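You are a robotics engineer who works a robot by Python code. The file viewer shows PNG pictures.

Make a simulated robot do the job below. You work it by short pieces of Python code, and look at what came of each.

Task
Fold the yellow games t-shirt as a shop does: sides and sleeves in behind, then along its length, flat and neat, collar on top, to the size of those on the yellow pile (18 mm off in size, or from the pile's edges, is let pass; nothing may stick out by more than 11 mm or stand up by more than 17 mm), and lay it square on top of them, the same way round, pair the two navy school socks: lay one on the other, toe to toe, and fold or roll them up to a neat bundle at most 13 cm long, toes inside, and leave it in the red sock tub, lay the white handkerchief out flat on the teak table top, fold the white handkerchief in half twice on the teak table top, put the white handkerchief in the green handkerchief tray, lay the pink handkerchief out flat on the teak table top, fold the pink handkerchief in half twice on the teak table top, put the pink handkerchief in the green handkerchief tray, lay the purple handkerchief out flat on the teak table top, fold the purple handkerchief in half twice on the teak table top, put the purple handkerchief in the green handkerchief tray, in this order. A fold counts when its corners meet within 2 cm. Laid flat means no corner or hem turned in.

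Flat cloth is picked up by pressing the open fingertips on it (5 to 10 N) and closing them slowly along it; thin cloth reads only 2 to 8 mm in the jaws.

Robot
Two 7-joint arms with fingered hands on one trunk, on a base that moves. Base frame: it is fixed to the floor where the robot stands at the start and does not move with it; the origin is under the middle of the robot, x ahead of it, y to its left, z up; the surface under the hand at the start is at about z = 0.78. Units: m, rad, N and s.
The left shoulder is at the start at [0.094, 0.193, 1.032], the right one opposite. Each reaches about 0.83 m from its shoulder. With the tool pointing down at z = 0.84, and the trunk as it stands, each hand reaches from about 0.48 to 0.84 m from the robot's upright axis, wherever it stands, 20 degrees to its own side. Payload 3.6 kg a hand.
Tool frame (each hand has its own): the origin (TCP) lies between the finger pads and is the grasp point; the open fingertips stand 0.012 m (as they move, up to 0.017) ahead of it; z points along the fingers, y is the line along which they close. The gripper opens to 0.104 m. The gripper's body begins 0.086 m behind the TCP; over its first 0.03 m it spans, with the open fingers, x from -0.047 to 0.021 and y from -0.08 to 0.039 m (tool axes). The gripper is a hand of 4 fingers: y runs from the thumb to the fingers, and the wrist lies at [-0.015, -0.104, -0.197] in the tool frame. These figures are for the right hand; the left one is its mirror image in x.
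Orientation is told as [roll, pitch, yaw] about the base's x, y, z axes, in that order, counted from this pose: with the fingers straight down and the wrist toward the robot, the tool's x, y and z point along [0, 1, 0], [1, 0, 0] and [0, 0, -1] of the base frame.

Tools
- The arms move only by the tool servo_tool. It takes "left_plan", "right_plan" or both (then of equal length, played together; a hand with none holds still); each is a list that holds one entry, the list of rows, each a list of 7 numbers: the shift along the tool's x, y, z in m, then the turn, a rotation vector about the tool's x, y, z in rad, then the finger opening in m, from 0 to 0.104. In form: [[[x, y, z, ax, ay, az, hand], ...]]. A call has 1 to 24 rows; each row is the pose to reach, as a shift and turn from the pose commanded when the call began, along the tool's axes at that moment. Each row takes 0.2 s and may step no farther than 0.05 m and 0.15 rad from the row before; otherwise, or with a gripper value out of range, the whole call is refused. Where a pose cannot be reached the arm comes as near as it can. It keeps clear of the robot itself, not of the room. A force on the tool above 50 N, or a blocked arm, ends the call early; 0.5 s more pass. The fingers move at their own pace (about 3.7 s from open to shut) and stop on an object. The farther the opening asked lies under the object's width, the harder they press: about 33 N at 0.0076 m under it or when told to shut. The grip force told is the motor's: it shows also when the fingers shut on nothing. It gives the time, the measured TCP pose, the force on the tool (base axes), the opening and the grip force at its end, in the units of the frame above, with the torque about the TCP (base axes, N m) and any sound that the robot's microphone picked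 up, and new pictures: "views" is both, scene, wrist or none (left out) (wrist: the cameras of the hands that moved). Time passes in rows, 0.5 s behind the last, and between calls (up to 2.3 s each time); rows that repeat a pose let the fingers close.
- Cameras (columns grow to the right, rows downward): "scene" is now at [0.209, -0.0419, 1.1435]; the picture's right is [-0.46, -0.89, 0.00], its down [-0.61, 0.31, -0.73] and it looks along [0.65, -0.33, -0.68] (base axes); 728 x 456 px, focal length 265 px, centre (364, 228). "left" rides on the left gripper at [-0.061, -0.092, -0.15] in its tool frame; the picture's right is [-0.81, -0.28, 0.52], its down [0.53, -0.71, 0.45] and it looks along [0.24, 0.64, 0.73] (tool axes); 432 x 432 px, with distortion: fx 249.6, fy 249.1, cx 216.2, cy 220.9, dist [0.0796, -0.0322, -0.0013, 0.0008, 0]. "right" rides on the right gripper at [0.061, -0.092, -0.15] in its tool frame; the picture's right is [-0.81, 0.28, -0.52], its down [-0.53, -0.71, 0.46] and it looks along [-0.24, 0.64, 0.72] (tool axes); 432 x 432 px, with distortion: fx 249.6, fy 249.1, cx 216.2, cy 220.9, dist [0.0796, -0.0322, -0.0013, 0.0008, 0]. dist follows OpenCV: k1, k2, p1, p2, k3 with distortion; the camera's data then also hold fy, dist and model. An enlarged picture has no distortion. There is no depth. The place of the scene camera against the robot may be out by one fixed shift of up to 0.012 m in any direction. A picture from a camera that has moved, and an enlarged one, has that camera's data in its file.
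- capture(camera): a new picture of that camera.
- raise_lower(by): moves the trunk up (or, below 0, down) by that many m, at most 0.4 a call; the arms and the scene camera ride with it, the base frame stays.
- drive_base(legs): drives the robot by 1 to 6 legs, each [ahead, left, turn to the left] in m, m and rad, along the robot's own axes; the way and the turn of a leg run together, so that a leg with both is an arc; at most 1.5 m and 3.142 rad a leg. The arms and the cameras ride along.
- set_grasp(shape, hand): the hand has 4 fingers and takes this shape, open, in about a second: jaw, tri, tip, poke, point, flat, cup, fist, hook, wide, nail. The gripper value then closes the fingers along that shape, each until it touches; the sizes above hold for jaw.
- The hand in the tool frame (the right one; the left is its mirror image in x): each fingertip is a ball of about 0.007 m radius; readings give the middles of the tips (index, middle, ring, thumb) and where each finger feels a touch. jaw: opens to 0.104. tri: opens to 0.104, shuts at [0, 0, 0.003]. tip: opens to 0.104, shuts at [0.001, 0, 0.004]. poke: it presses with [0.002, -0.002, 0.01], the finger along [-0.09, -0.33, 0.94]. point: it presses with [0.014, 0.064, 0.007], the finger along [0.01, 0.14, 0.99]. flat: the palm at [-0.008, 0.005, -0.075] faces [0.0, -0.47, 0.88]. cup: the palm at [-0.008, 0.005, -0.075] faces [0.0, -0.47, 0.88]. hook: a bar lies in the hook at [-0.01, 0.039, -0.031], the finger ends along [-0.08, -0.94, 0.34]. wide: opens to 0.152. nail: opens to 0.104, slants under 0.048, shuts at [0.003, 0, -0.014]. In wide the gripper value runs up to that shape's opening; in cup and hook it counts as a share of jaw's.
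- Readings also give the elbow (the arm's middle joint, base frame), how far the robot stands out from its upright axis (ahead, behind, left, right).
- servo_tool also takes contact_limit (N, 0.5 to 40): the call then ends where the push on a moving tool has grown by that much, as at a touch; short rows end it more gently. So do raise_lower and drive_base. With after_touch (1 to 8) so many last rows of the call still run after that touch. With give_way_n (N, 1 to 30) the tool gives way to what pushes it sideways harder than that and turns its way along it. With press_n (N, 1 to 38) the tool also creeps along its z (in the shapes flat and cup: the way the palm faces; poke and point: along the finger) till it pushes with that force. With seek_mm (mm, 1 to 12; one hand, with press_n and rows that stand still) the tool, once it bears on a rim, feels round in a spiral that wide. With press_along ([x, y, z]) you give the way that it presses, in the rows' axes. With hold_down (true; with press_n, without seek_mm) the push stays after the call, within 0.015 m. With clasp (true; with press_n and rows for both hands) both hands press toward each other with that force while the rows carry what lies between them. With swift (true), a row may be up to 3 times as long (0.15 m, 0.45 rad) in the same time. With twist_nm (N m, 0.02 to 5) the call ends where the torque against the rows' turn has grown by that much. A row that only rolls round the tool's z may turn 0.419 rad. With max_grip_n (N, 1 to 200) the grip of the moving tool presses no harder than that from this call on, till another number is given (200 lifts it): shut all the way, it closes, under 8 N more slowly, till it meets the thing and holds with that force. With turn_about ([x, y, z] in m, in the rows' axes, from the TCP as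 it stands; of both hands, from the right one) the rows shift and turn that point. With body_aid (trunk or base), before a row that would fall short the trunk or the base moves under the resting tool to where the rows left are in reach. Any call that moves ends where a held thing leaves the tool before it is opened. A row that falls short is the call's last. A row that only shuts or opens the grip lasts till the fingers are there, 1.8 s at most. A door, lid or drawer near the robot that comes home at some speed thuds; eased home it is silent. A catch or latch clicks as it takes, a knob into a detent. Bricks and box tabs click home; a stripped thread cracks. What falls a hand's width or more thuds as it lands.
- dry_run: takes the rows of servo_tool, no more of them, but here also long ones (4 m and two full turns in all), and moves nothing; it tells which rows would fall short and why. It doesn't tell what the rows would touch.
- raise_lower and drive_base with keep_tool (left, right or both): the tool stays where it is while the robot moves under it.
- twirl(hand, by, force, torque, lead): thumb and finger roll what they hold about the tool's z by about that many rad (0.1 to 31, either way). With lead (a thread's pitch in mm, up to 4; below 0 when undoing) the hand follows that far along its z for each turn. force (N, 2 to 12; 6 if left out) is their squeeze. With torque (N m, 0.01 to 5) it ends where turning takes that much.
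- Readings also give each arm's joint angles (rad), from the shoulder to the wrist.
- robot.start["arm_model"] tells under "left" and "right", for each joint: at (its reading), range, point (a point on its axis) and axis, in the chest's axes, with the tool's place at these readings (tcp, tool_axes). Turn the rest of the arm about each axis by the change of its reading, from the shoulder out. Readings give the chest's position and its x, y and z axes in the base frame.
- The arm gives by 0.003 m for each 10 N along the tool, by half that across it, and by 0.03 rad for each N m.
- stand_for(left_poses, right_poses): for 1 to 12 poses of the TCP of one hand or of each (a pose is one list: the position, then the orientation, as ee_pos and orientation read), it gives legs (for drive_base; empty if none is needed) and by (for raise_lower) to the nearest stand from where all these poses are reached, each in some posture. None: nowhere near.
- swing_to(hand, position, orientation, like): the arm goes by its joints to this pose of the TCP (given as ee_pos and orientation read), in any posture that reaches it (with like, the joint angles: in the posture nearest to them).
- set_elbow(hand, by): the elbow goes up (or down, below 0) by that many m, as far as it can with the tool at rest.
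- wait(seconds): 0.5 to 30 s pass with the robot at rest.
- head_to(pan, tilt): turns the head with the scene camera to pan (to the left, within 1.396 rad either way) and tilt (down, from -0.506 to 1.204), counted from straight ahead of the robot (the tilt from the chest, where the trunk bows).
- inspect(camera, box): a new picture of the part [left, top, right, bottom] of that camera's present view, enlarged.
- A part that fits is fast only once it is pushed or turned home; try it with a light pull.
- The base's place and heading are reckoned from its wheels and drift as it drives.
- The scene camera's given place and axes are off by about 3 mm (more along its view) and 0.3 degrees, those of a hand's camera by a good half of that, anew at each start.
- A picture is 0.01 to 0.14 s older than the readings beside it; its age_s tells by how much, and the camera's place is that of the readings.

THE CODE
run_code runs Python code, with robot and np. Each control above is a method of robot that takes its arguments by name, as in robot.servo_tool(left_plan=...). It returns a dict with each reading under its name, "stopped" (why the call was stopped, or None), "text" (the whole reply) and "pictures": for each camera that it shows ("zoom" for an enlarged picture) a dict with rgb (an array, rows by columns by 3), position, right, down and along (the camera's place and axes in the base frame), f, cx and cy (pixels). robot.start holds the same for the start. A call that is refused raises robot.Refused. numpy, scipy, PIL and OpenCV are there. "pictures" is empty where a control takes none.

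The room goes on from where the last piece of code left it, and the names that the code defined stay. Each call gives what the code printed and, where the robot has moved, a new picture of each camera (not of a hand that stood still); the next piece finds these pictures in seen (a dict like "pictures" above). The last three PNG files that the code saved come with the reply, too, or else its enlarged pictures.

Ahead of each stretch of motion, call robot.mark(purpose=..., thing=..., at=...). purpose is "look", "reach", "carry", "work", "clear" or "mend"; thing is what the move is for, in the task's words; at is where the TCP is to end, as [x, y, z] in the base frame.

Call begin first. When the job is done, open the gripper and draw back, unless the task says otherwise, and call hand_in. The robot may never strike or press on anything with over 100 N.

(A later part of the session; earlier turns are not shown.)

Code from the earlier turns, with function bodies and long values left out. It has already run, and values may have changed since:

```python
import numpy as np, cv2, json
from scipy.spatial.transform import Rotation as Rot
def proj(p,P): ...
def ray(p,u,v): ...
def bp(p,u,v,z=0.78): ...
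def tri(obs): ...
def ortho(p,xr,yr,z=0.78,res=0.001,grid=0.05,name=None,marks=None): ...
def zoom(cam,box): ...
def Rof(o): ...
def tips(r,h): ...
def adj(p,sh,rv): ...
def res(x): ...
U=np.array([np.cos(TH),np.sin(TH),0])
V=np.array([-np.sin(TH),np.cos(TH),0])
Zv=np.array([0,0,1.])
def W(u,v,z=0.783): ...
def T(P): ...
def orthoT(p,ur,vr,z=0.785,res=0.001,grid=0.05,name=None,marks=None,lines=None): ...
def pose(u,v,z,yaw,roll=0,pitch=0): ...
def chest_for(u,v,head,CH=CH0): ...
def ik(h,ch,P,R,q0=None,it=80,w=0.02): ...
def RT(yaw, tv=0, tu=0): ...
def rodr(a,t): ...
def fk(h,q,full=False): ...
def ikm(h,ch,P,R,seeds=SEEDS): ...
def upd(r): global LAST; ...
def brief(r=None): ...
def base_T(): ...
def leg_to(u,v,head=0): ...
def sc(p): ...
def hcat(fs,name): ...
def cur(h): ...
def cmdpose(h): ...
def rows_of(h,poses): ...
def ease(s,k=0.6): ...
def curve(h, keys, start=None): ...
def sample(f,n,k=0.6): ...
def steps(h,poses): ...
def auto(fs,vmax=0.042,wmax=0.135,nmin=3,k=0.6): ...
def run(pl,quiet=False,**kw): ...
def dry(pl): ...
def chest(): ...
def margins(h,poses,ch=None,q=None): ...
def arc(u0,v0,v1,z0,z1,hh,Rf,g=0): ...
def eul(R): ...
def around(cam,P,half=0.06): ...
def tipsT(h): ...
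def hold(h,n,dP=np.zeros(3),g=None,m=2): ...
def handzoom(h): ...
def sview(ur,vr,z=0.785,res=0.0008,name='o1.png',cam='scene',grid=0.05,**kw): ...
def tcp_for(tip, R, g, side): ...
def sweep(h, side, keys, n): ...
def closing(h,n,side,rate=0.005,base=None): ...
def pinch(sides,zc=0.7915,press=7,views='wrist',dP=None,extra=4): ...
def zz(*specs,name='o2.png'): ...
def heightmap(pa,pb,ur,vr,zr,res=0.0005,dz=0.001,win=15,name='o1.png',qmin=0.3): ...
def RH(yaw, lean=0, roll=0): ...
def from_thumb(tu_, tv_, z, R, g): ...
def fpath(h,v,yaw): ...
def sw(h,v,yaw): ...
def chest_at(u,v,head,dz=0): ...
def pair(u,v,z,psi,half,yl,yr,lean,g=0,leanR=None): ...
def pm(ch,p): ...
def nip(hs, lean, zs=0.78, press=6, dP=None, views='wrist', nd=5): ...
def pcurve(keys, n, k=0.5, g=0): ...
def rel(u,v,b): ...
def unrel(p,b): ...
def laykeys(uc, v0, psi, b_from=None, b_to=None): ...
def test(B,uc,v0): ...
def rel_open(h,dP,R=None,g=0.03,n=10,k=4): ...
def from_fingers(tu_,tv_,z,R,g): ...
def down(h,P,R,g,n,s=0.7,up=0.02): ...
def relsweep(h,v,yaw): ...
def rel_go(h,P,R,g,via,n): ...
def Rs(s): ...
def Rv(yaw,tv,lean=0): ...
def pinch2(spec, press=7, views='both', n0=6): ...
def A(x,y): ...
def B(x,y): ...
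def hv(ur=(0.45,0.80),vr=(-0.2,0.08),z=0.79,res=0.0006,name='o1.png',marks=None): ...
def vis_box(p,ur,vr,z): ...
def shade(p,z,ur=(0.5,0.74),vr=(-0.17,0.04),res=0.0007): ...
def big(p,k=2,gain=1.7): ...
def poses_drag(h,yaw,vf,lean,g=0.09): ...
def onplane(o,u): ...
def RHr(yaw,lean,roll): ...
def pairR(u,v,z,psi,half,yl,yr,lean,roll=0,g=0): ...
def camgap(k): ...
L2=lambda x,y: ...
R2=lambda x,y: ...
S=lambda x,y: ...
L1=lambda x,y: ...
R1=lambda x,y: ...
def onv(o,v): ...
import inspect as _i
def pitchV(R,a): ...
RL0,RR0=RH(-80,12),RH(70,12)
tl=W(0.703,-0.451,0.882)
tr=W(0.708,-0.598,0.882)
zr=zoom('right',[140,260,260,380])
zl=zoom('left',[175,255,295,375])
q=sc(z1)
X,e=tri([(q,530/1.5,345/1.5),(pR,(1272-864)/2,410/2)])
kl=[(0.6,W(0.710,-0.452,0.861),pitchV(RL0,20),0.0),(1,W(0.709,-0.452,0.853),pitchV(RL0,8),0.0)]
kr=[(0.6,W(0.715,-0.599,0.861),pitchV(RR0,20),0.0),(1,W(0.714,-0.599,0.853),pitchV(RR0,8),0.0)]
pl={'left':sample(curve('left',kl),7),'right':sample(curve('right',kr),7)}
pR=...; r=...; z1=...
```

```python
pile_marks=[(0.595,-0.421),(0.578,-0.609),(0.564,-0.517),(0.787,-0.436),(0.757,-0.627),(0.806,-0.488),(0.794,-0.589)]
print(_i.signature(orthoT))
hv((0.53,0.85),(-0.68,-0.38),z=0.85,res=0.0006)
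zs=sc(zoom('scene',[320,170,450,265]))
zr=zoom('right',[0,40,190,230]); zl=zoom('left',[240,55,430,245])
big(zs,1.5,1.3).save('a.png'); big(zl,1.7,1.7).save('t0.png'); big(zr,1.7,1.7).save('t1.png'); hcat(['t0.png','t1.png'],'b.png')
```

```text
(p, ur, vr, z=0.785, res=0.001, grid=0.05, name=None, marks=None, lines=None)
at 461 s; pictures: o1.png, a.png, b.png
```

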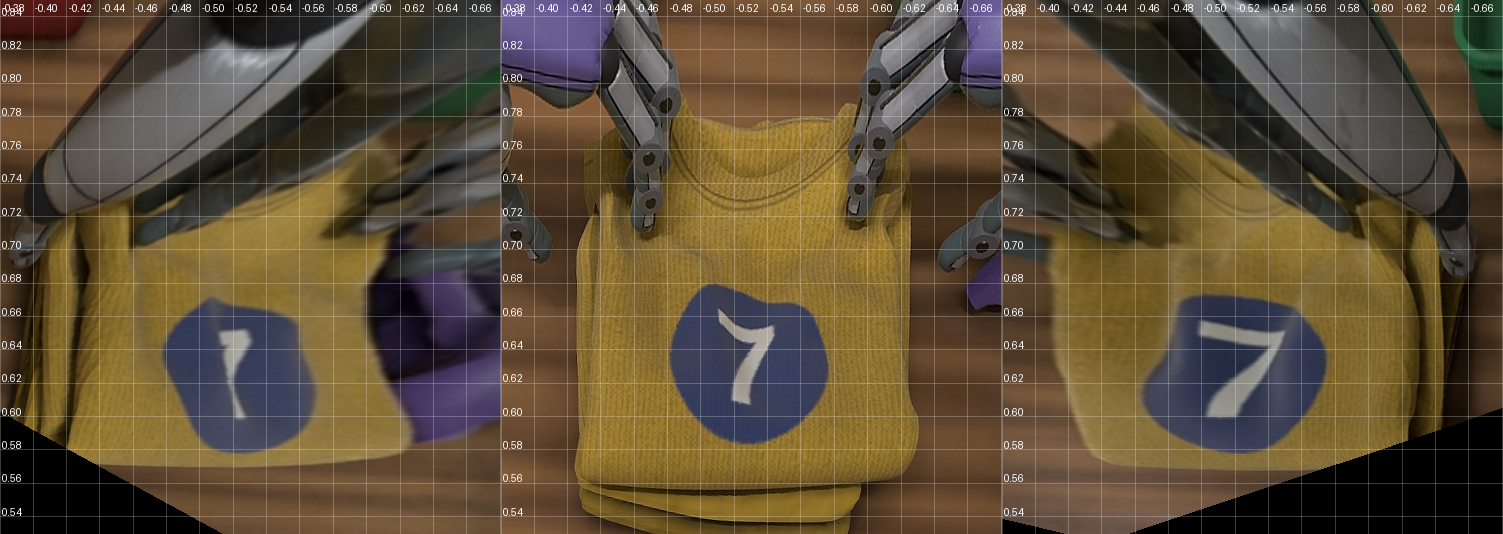

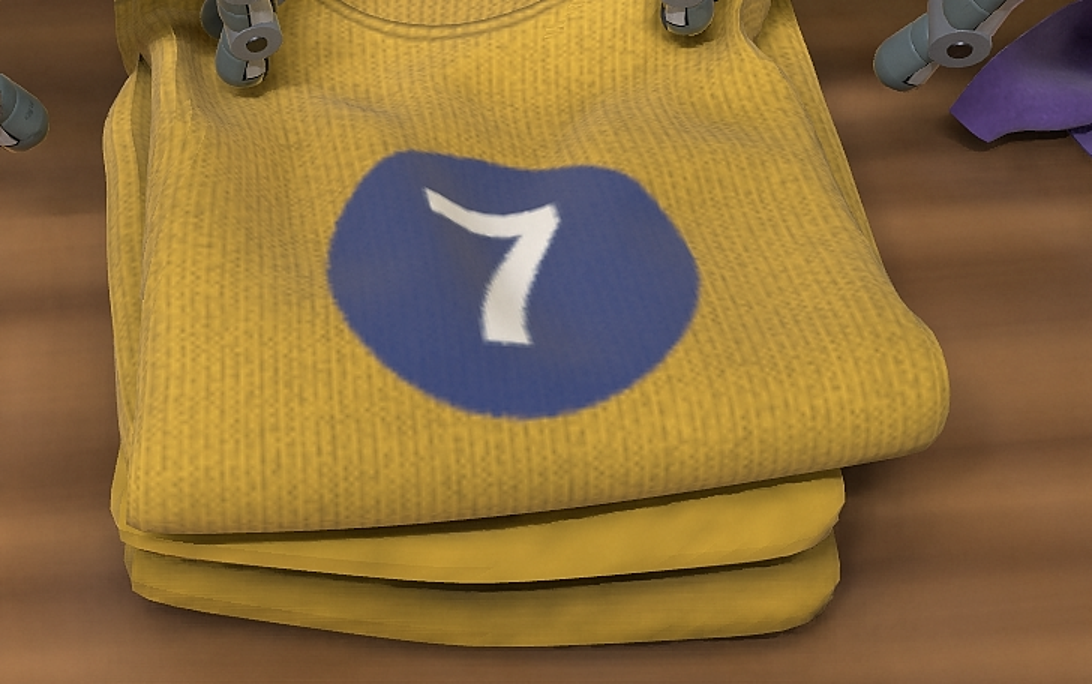

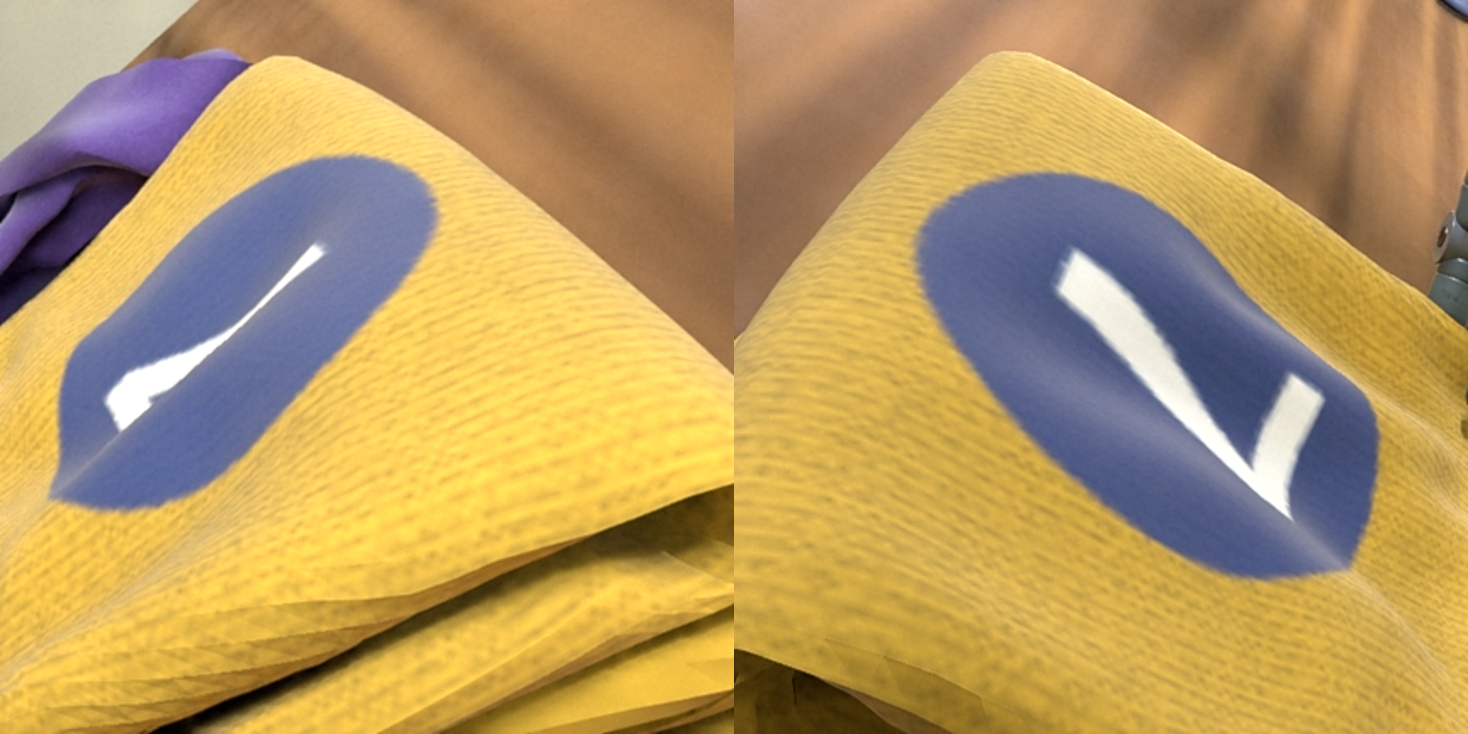

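```python
def t3(s=None,l=None,r=None,ks=1.5,kh=1.7):
    o=[]
    if s: o.append((zs,s[0]/ks,s[1]/ks))
    if l: o.append((zl,l[0]/kh,l[1]/kh))
    if r: o.append((zr,(r[0]-734)/kh,r[1]/kh))
    X,e=tri(o); return np.round(T(X),4),np.round(max(e),4)
print('7 foot R',t3((531,346),(319,243),(1056,290)))
print('7 foot L',t3((483,342),None,(1073,248)))
print('7 top R',t3((556,203),(106,398),(1294,524)))
print('7 top L',t3((426,186),None,(1324,398)))
print('near right corner',t3((940,370),(275,57),None))
print('near left corner',t3((135,480),None,(1010,52)))
print('print far-left',t3((412,151),(52,497),(1378,425)))
```

```text
7 foot R (array([ 0.6004, -0.5264,  0.8529]), np.float64(0.0036))
7 foot L (array([ 0.6005, -0.5167,  0.8586]), np.float64(0.0012))
7 top R (array([ 0.6567, -0.5432,  0.8438]), np.float64(0.0036))
7 top L (array([ 0.6563, -0.5098,  0.8568]), np.float64(0.0017))
near right corner (array([ 0.5815, -0.6254,  0.8506]), np.float64(0.0042))
near left corner (array([ 0.5756, -0.4307,  0.8473]), np.float64(0.0025))
print far-left (array([ 0.6715, -0.5055,  0.8536]), np.float64(0.0036))
at 461 s; pictures: none, as the robot has not moved
```

```python
Rp=RH(82,8); g=0.046
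a=from_fingers(0.590,-0.657,0.868,Rp,g); b=from_fingers(0.588,-0.652,0.8315,Rp,g); c=from_fingers(0.580,-0.615,0.8315,Rp,g)
P0,R0=cur('right')
f=curve('right',[(0.22,P0+Zv*0.022-V*0.008-U*0.01,R0,g),(0.7,a,Rp,g),(1,b,Rp,g)])
pl={'right':sample(f,10)+[(b+(c-b)*ease((i+1)/7,0.5),Rp,g) for i in range(7)]}
r=dry(pl)
if r['text'].startswith('every'):
    robot.mark(purpose='work',thing='yellow games t-shirt',at=list(map(float,c)))
    r=run(pl,views='both')
    print(np.round(tipsT('right'),3))
    z1=zoom('scene',[305,135,475,275]); big(z1,1.8,1.4).save('a.png')
    hv((0.53,0.85),(-0.68,-0.38),z=0.84,res=0.0006)
```

```text
every row is in reach
right fingertips at the last pose, as now bent (base frame): [[0.475, -0.659, 0.859], [0.477, -0.675, 0.856], [0.482, -0.692, 0.857], [0.414, -0.677, 0.864]]
Traceback (most recent call last):
  File "code196", line 9, in <module>
    r=run(pl,views='both')
  File "code15", line 40, in run
    r=upd(robot.servo_tool(**a,**kw))
          ~~~~~~~~~~~~~~~~^^^^^^^^^^
Refused: row 1 steps farther than a row can; nothing moved
at 461 s; pictures: scene
```

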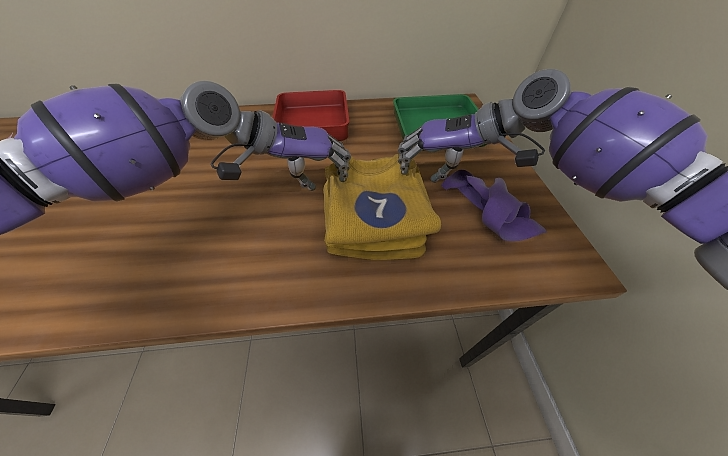

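```python
R0=np.array([[0,1,0],[1,0,0],[0,0,-1.]]).T
import types,builtins
G_=globals(); used=set()
def names(co):
    s=set(co.co_names)
    for k in co.co_consts:
        if isinstance(k,types.CodeType): s|=names(k)
    return s
for n_,f_ in list(G_.items()):
    if isinstance(f_,types.FunctionType) and f_.__globals__ is G_:
        for m_ in names(f_.__code__):
            if m_ in G_ and not isinstance(G_[m_],(types.FunctionType,types.ModuleType,type)): used.add((m_,n_))
d_={}
for m_,n_ in used: d_.setdefault(m_,[]).append(n_)
print(d_)
print(np.round(cur('right')[1]-pitchV(RH(70,12),8),3))
```

```text
{'robot': ['sview', 'run', 'dry', 'around', 'hv', 'zoom', 'test'], 'Zv': ['W', 'orthoT', 'pinch2', 'nip', 'down'], 'line': ['orthoT', 'ortho'], 'zr': ['R1', 't3', 'B', 'four'], 'RV': ['sc'], 'b0': ['test'], 'zl': ['four', 'L1', 't3'], 'CMD': ['hold', 'pinch2', 'curve', 'run'], 'zr2': ['R2', 'four'], 'LAST': ['pinch2', 'nip', 'upd', 'brief', 'tipsT', 'leg_to', 'closing', 'cur', 'base_T', 'chest', 'pinch', 'sc', 'margins', 'cmdpose', 'down'], 'TH': ['RH', 'chest_at', 'brief', 'leg_to', 'pose', 'RT', 'base_T', 'chest_for'], 'U': ['RT', 'Rs', 'T', 'Rv', 'W', 'orthoT', 'onplane'], 'Zr': ['res'], 'r_': ['ik', 'T'], 'AM': ['fk', 'ik'], 'seen': ['around'], 'zs': ['A', 't3', 'S'], 'CHR': ['chest_at'], 'V': ['T', 'RT', 'pitchV', 'onv', 'W', 'orthoT'], 'pts': ['res'], 'SH': ['sc'], 'v0': ['ax'], 'I3': ['fk'], 'Zl': ['res'], 'u0': ['ax'], 'R0': ['Rof', 'eul'], 'Zs': ['res'], 'zl2': ['four', 'L2'], 'HALF': ['laykeys']}
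[[ 0.002  0.001  0.002]
 [ 0.002 -0.001 -0.002]
 [-0.002 -0.     0.   ]]
at 461 s; pictures: none, as the robot has not moved
```

```python
Rp=RH(82,8); g=0.046
a=from_fingers(0.590,-0.657,0.868,Rp,g); b=from_fingers(0.588,-0.652,0.8315,Rp,g); c=from_fingers(0.580,-0.615,0.8315,Rp,g)
Pc,Rc=cur('right')
f=curve('right',[(0.22,Pc+Zv*0.022-V*0.008-U*0.01,Rc,g),(0.7,a,Rp,g),(1,b,Rp,g)])
pl={'right':sample(f,10)+[(b+(c-b)*ease((i+1)/7,0.5),Rp,g) for i in range(7)]}
print(steps('right',pl['right']),T(c))
r=dry(pl)
if r['text'].startswith('every'):
    robot.mark(purpose='work',thing='yellow games t-shirt',at=list(map(float,c)))
    r=run(pl,views='both')
    print(np.round(tipsT('right'),3))
    z1=zoom('scene',[305,135,475,275]); big(z1,1.8,1.4).save('a.png')
    hv((0.53,0.85),(-0.68,-0.38),z=0.84,res=0.0006)
```

```text
(np.float64(0.048084230216595455), np.float64(0.07538586906712233)) [ 0.57579765 -0.64490129  0.83079075]
every row is in reach
right fingertips at the last pose, as now bent (base frame): [[0.389, -0.744, 0.831], [0.404, -0.752, 0.831], [0.42, -0.758, 0.835], [0.369, -0.805, 0.823]]
t 465.0 stopped None
  left T [ 0.7061 -0.4292  0.8553] ori [  8.2 -13.5 -82. ] F [0.3, -0.4, -0.2] open 0.0463 grip 0.0 q [1.857, 0.78, -1.421, 1.532, 1.878, -0.735, -0.845]
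  right T [ 0.5763 -0.6446  0.8304] ori [ 0.  -8.4 82. ] F [-0.9, -0.6, -0.3] open 0.046 grip 0.1 q [1.587, 0.969, -1.124, 1.693, 1.934, -1.122, -1.044]
  > right joints allow a turn about the tool's z of: [3.316, -2.443]
  err right [ 0.0005  0.0003 -0.0004] 0.007
[[ 0.574 -0.614  0.831]
 [ 0.592 -0.616  0.831]
 [ 0.608 -0.619  0.835]
 [ 0.571 -0.675  0.822]]
at 465 s; pictures: scene, right, a.png, o1.png
```

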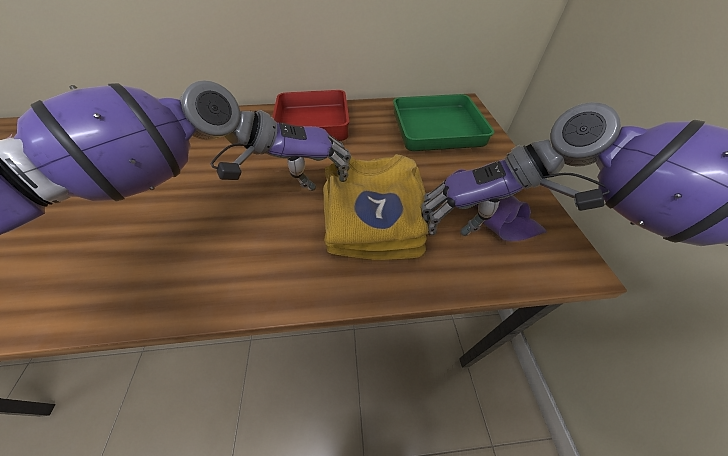

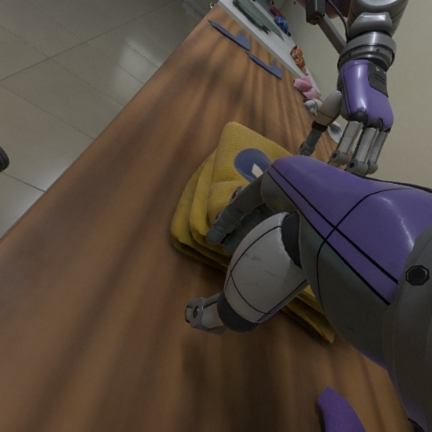

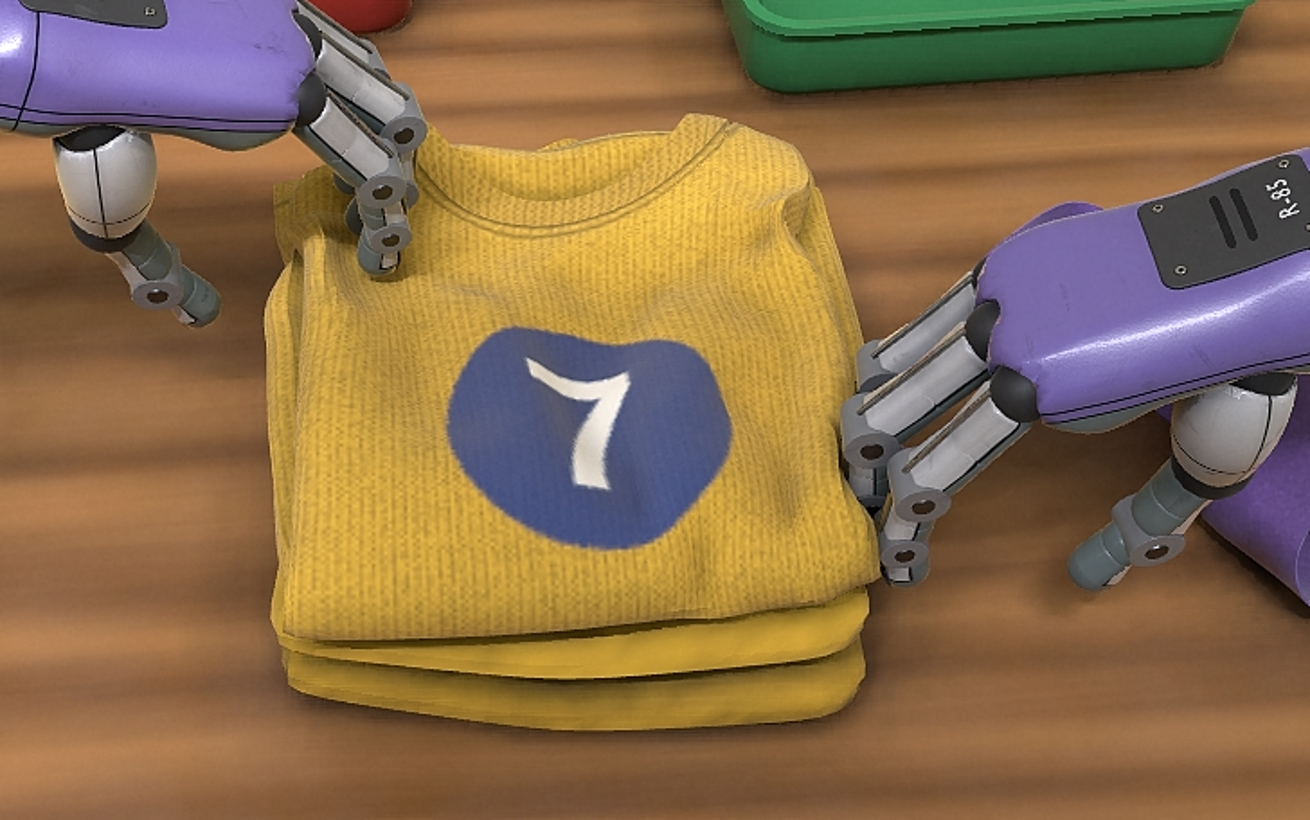

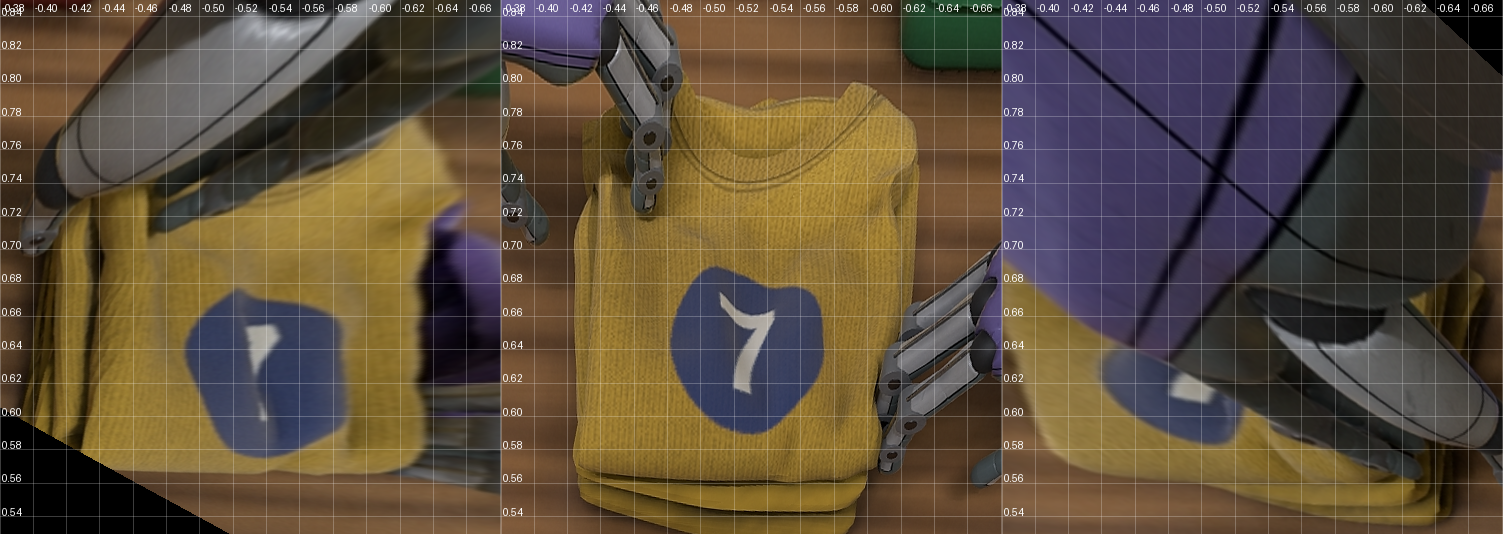

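```python
Pc,Rc=cur('right'); Pl,Rl=cur('left')
tr=W(0.585,-0.70,0.885); tl=W(0.66,-0.375,0.90)
pl={'right':sample(curve('right',[(0.45,Pc-V*0.028+Zv*0.004,Rc,0.046),(1,tr,RH(70,8),0.046)]),7),
    'left':sample(curve('left',[(0.4,Pl+Zv*0.022+V*0.004,Rl,0.046),(1,tl,RH(-75,8),0.046)]),7)}
robot.mark(purpose='clear',thing='yellow games t-shirt',at=list(map(float,tr)))
r=run(pl,views='both')
zs=sc(zoom('scene',[305,135,475,275])); big(zs,1.8,1.4).save('a.png')
hv((0.53,0.85),(-0.68,-0.38),z=0.84,res=0.0006)
```

```text
t 467.1 stopped None
  left T [ 0.6601 -0.3746  0.9003] ori [  0.2  -7.9 -74.8] F [0.2, -0.3, 0.4] open 0.0458 grip 0.2 q [2.012, 0.965, -1.484, 1.733, 1.888, -0.871, -0.572]
  right T [ 0.5844 -0.6999  0.8862] ori [-0.2 -7.7 70. ] F [-0.8, 0.0, -0.3] open 0.046 grip 0.0 q [1.672, 1.117, -1.089, 1.731, 1.963, -1.119, -0.888]
  > left joints allow a turn about the tool's z of: [2.618, -3.142]
  > right joints allow a turn about the tool's z of: [3.316, -2.443]
  err right [-0.0006  0.0001  0.0012] 0.006
  err left [0.0001 0.0004 0.0003] 0.005
at 467 s; pictures: scene, right, left, a.png, o1.png
```

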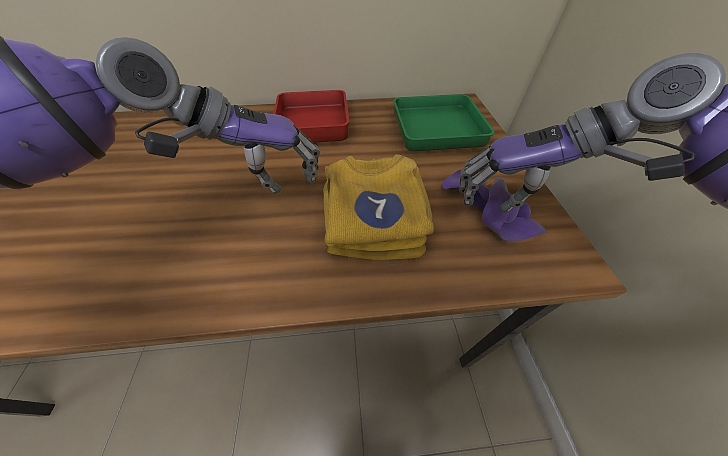

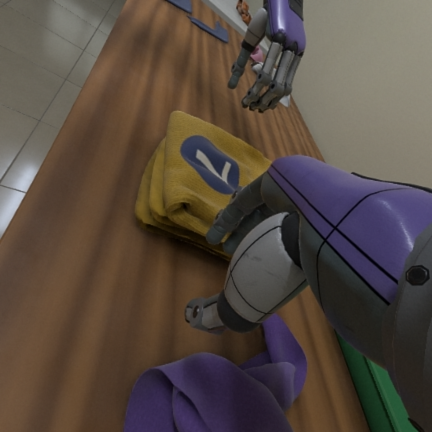

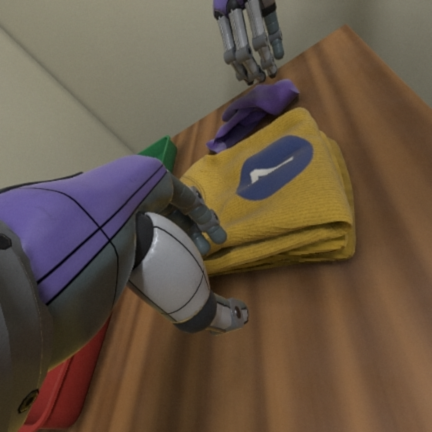

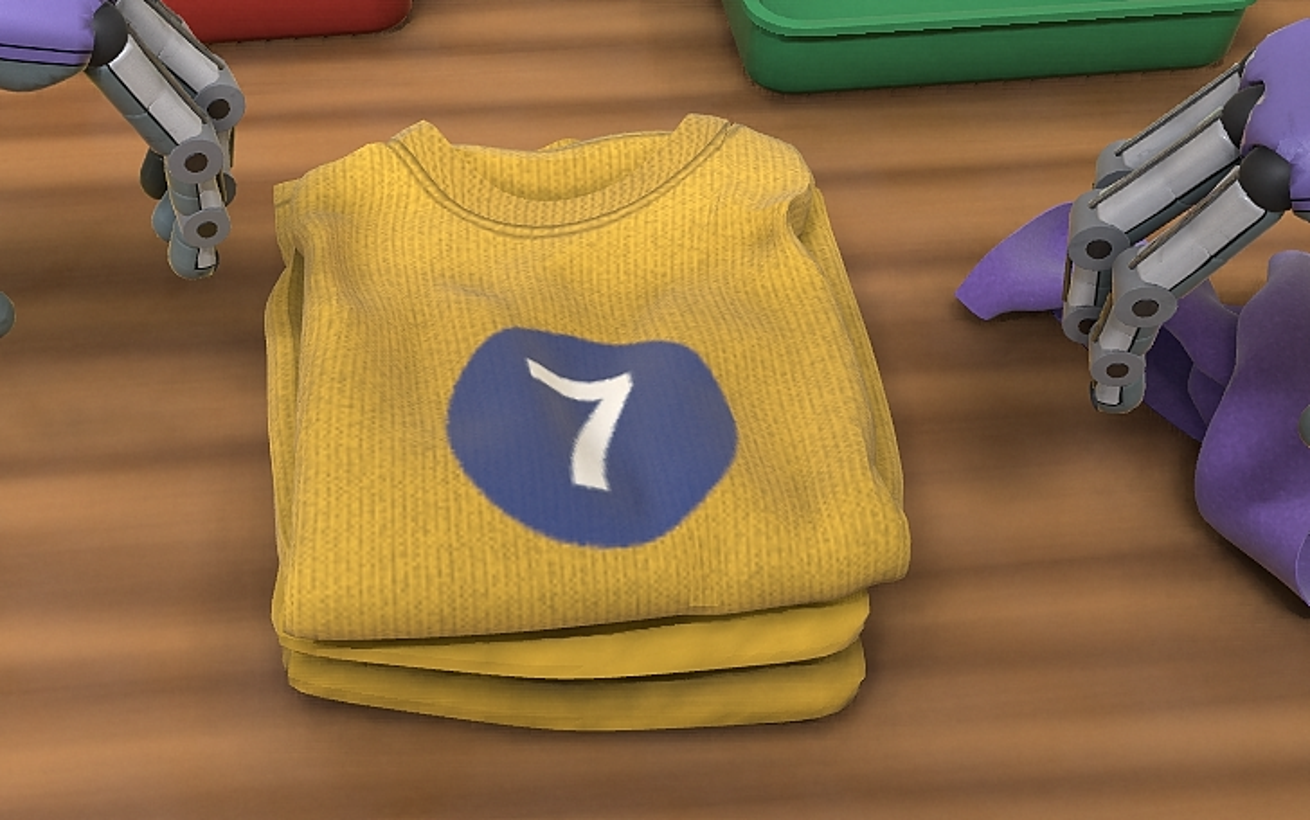

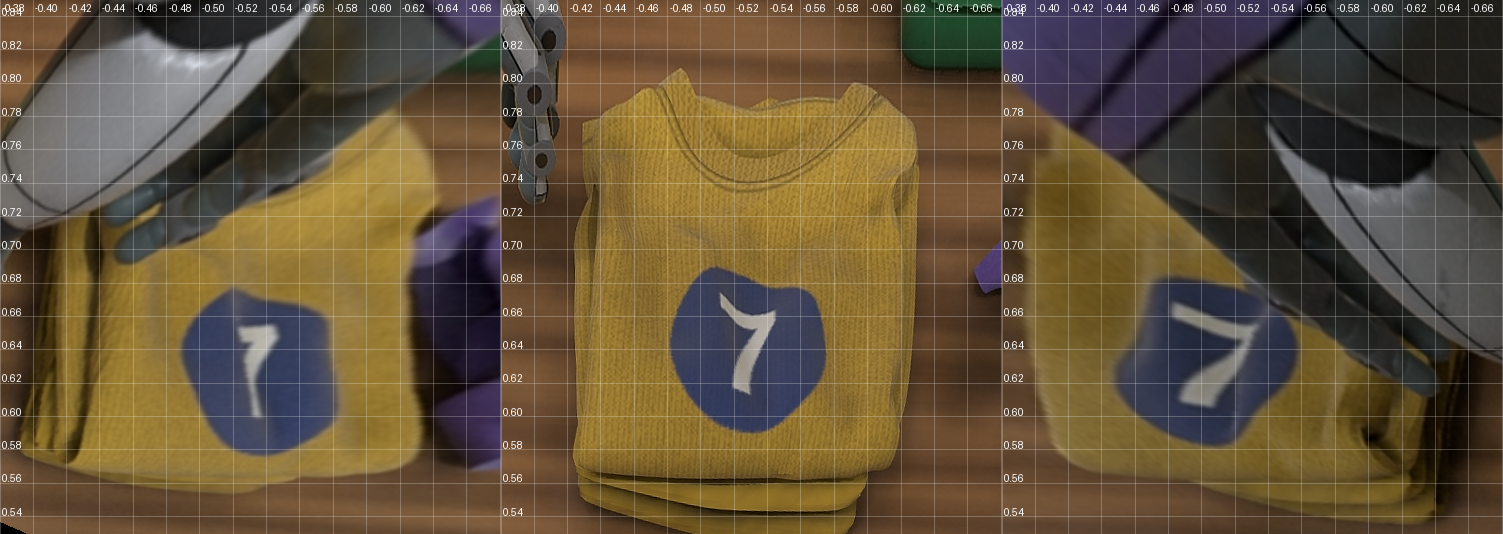

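```python
zr=zoom('right',[125,95,285,255]); zl=zoom('left',[185,100,365,280])
big(zl,1.7,1.8).save('t0.png'); big(zr,1.7,1.8).save('t1.png'); hcat(['t0.png','t1.png'],'b.png')
print(T(zl['position']),T(zr['position']),T(zs['position']))
```

```text
[ 0.57276564 -0.28434656  1.035     ] [ 0.48895854 -0.78367805  1.0216    ] [ 0.30356271 -0.46026584  1.21166217]
at 467 s; pictures: b.png
```

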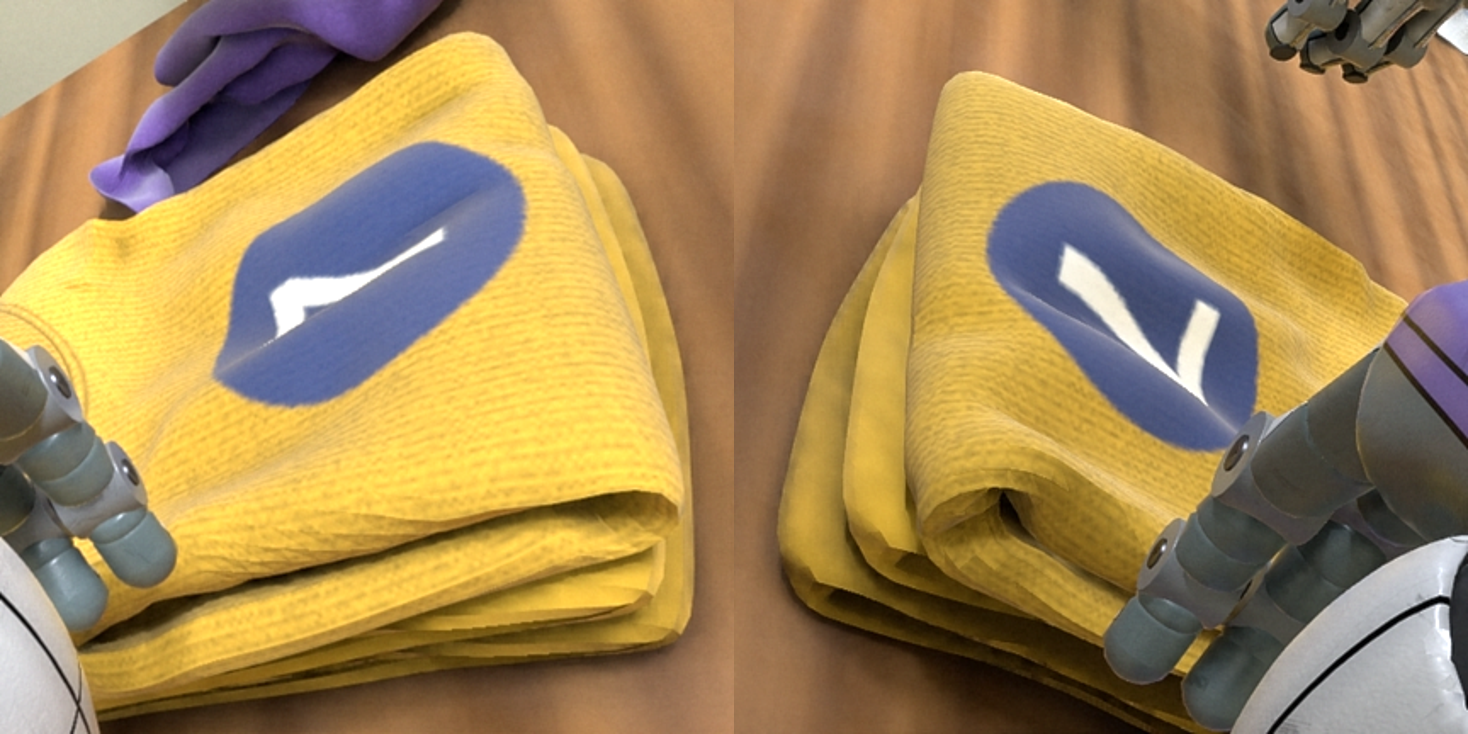

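```python
print('near right top',t3((895,520),(462,34),(1030,470),ks=1.8))
print('near left top',t3((290,590),(640,490),(965,72),ks=1.8))
print('7 foot R',t3((609,491),(443,228),(1060,282),ks=1.8))
print('7 foot L',t3((574,487),None,(1066,244),ks=1.8))
print('7 top R',t3((632,373),(270,295),(1206,405),ks=1.8))
print('7 top L',t3((527,358),None,(1220,311),ks=1.8))
print('print far-left',t3((515,326),(213,375),None,ks=1.8))
print('print right',t3((737,430),(360,172),(1130,425),ks=1.8))
print('right crease notch',t3((788,205),(92,220),None,ks=1.8))
print('left crease notch',t3((303,240),None,(1360,265),ks=1.8))
```

```text
near right top (array([ 0.5799, -0.607 ,  0.855 ]), np.float64(0.0054))
near left top (array([ 0.5772, -0.4266,  0.8444]), np.float64(0.0054))
7 foot R (array([ 0.5999, -0.5251,  0.8515]), np.float64(0.0035))
7 foot L (array([ 0.5991, -0.5159,  0.8586]), np.float64(0.0011))
7 top R (array([ 0.6542, -0.5409,  0.8447]), np.float64(0.0043))
7 top L (array([ 0.6551, -0.5089,  0.8572]), np.float64(0.0017))
print far-left (array([ 0.6729, -0.5063,  0.8529]), np.float64(0.003))
print right (array([ 0.6195, -0.5694,  0.8507]), np.float64(0.0039))
right crease notch (array([ 0.7157, -0.6077,  0.8595]), np.float64(0.0022))
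left crease notch (array([ 0.7271, -0.4396,  0.8563]), np.float64(0.0017))
at 467 s; pictures: none, as the robot has not moved
```

```python
Rp=RH(84,3); g=0.046
a=from_fingers(0.652,-0.660,0.858,Rp,g); b=from_fingers(0.652,-0.650,0.8325,Rp,g); c=from_fingers(0.654,-0.617,0.8325,Rp,g)
f=curve('right',[(0.6,a,Rp,g),(1,b,Rp,g)])
pl={'right':sample(f,6)+[(b+(c-b)*ease((i+1)/6,0.5),Rp,g) for i in range(6)]+[(c,Rp,g)]}
e_=W(0.68,-0.705,0.895)
pl['right']+=sample(curve('right',[(0.45,c-V*0.026+Zv*0.004,Rp,g),(1,e_,RH(72,8),g)],start=(c,Rp,g)),6)
print(steps('right',pl['right']),T(c))
r=dry(pl)
if r['text'].startswith('every'):
    robot.mark(purpose='work',thing='yellow games t-shirt',at=list(map(float,c)))
    r=run(pl,views='both')
    zs=sc(zoom('scene',[305,135,475,275])); big(zs,1.8,1.4).save('a.png')
    hv((0.53,0.85),(-0.68,-0.38),z=0.835,res=0.0006)
```

```text
(np.float64(0.027312616766274906), np.float64(0.0932667107616048)) [ 0.6508493  -0.64697694  0.83442512]
every row is in reach
right fingertips at the last pose, as now bent (base frame): [[0.477, -0.833, 0.895], [0.492, -0.843, 0.895], [0.506, -0.852, 0.899], [0.449, -0.887, 0.887]]
t 471.4 stopped None
  left T [ 0.66   -0.3753  0.9005] ori [  0.1  -7.8 -74.9] F [0.3, -0.2, 0.2] open 0.0458 grip 0.0 q [2.012, 0.963, -1.482, 1.731, 1.89, -0.873, -0.572]
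  right T [ 0.6801 -0.7053  0.8943] ori [ 0.  -8.  72.2] F [-0.8, 0.0, -0.5] open 0.046 grip 0.0 q [1.817, 0.794, -1.101, 1.199, 1.958, -1.311, -1.087]
  > right joints allow a turn about the tool's z of: [4.014, -0.873]
  err right [ 0.0001 -0.0003 -0.0007] 0.004
at 471 s; pictures: scene, right, a.png, o1.png
```

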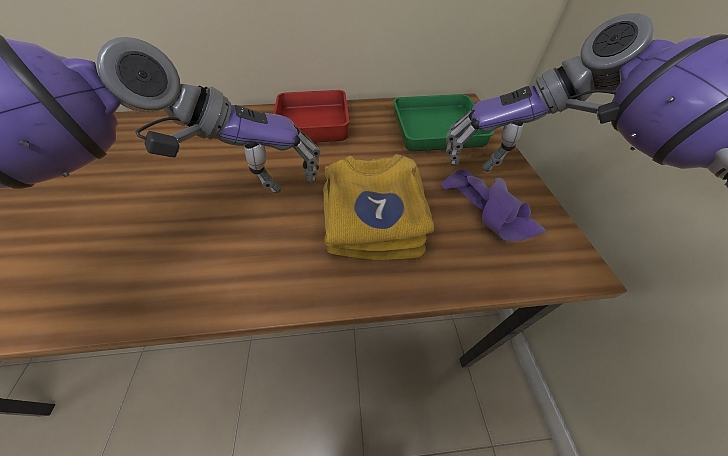

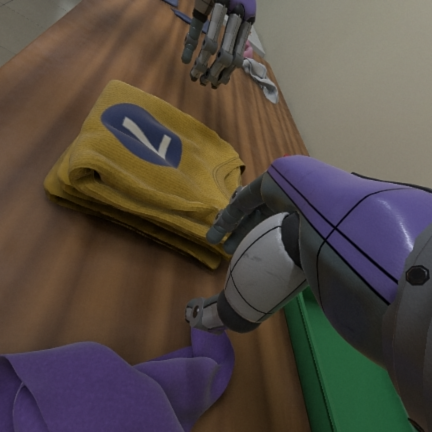

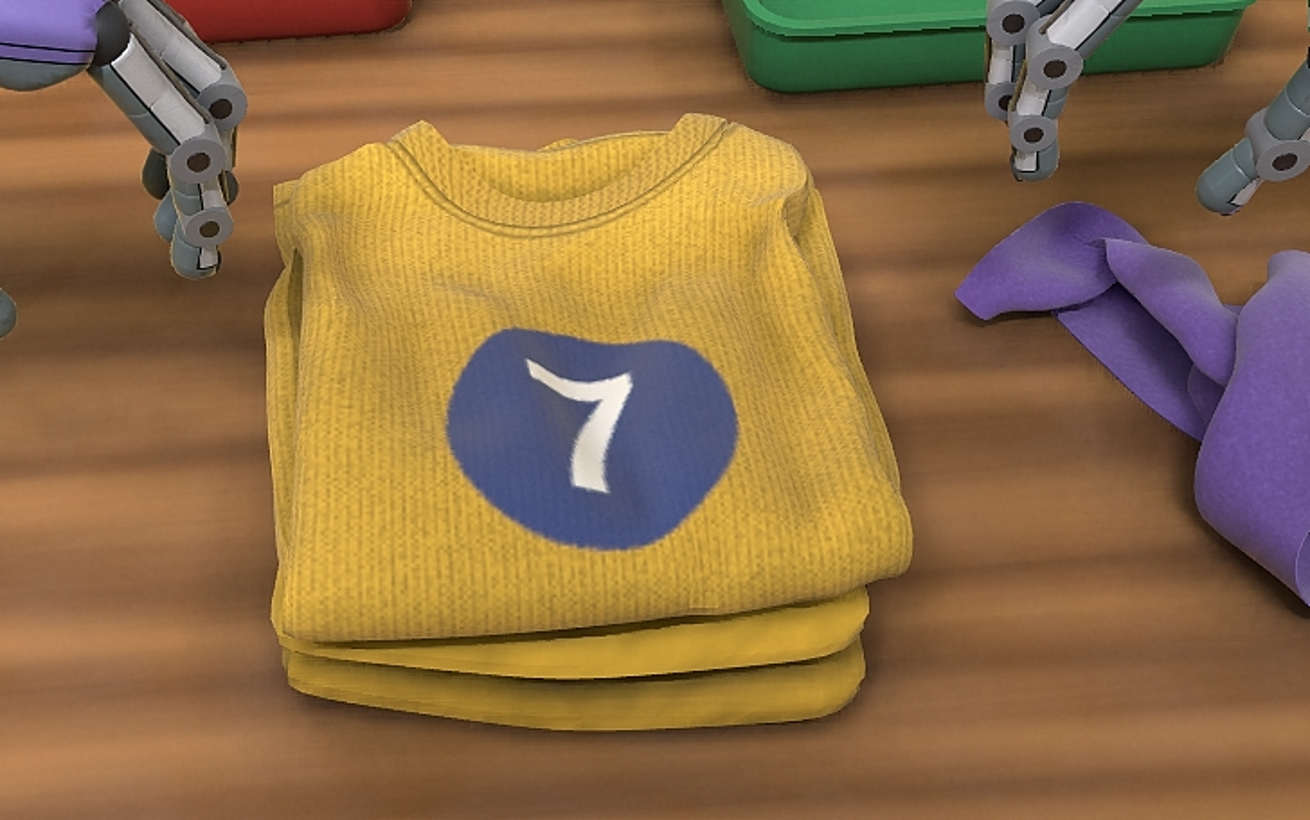

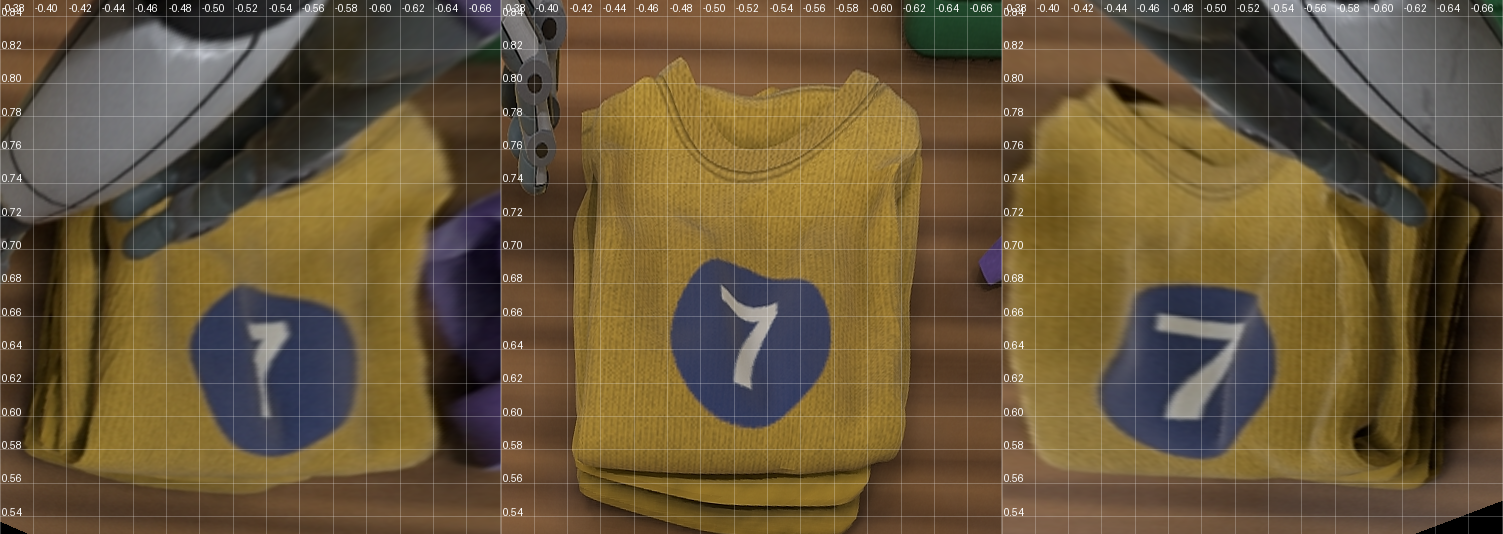

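```python
zr=zoom('right',[40,65,260,285]); zl=zoom('left',[185,100,365,280])
big(zl,1.7,1.8).save('t0.png'); big(zr,1.7,1.8).save('t1.png'); hcat(['t0.png','t1.png'],'b.png')
zr2=zoom('right',[170,120,260,210]); big(zr2,1.7,1.8).save('c.png')
```

```text
at 471 s; pictures: b.png, c.png
```

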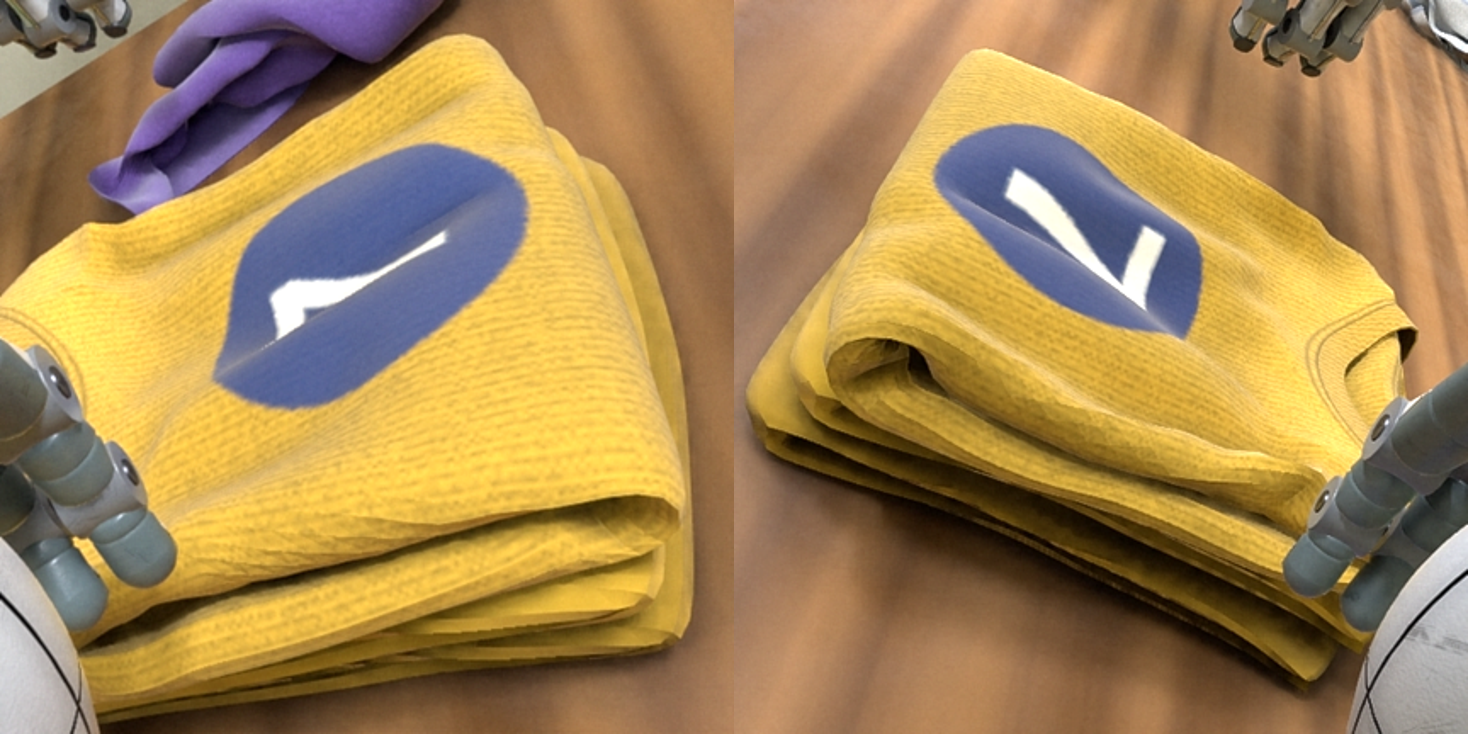

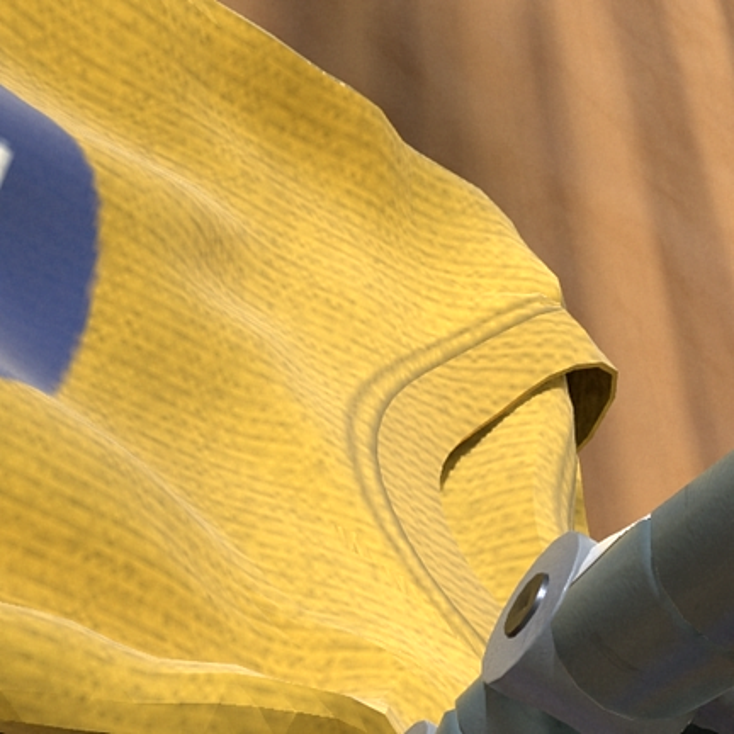

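```python
def tt(*o):
    X,e=tri(list(o)); return np.round(T(X),4),np.round(max(e),4)
print('left collar tip',tt((zs,423/1.8,121/1.8),(zr2,615/1.7,372/1.7)))
print('left collar stitch',tt((zs,390/1.8,140/1.8),(zr2,555/1.7,300/1.7)))
print('neck',tt((zs,535/1.8,230/1.8),(zr2,378/1.7,470/1.7)))
print('near right top',tt((zs,895/1.8,520/1.8),(zr,(905-734)/1.7,335/1.7)), tt((zl,465/1.7,36/1.7),(zr,(890-734)/1.7,325/1.7)))
print('notch',tt((zl,87/1.7,223/1.7),(zr,(1305-734)/1.7,467/1.7)))
print('7 foot',t3((574,487),None,(1015,169),ks=1.8),t3((609,491),(445,231),(1005,200),ks=1.8))
print('7 top',t3((632,373),(270,297),(1146,309),ks=1.8))
```

```text
left collar tip (array([ 0.7782, -0.4863,  0.8601]), np.float64(0.0017))
left collar stitch (array([ 0.7658, -0.4735,  0.8611]), np.float64(0.0025))
neck (array([ 0.7338, -0.5224,  0.8422]), np.float64(0.0019))
near right top (array([ 0.5836, -0.6092,  0.8535]), np.float64(0.0026)) (array([ 0.5782, -0.6037,  0.852 ]), np.float64(0.0033))
notch (array([ 0.7116, -0.6015,  0.8599]), np.float64(0.0023))
7 foot (array([ 0.5991, -0.5162,  0.8589]), np.float64(0.0009)) (array([ 0.5995, -0.5252,  0.8511]), np.float64(0.0039))
7 top (array([ 0.6546, -0.5412,  0.8451]), np.float64(0.0038))
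at 471 s; pictures: none, as the robot has not moved
```

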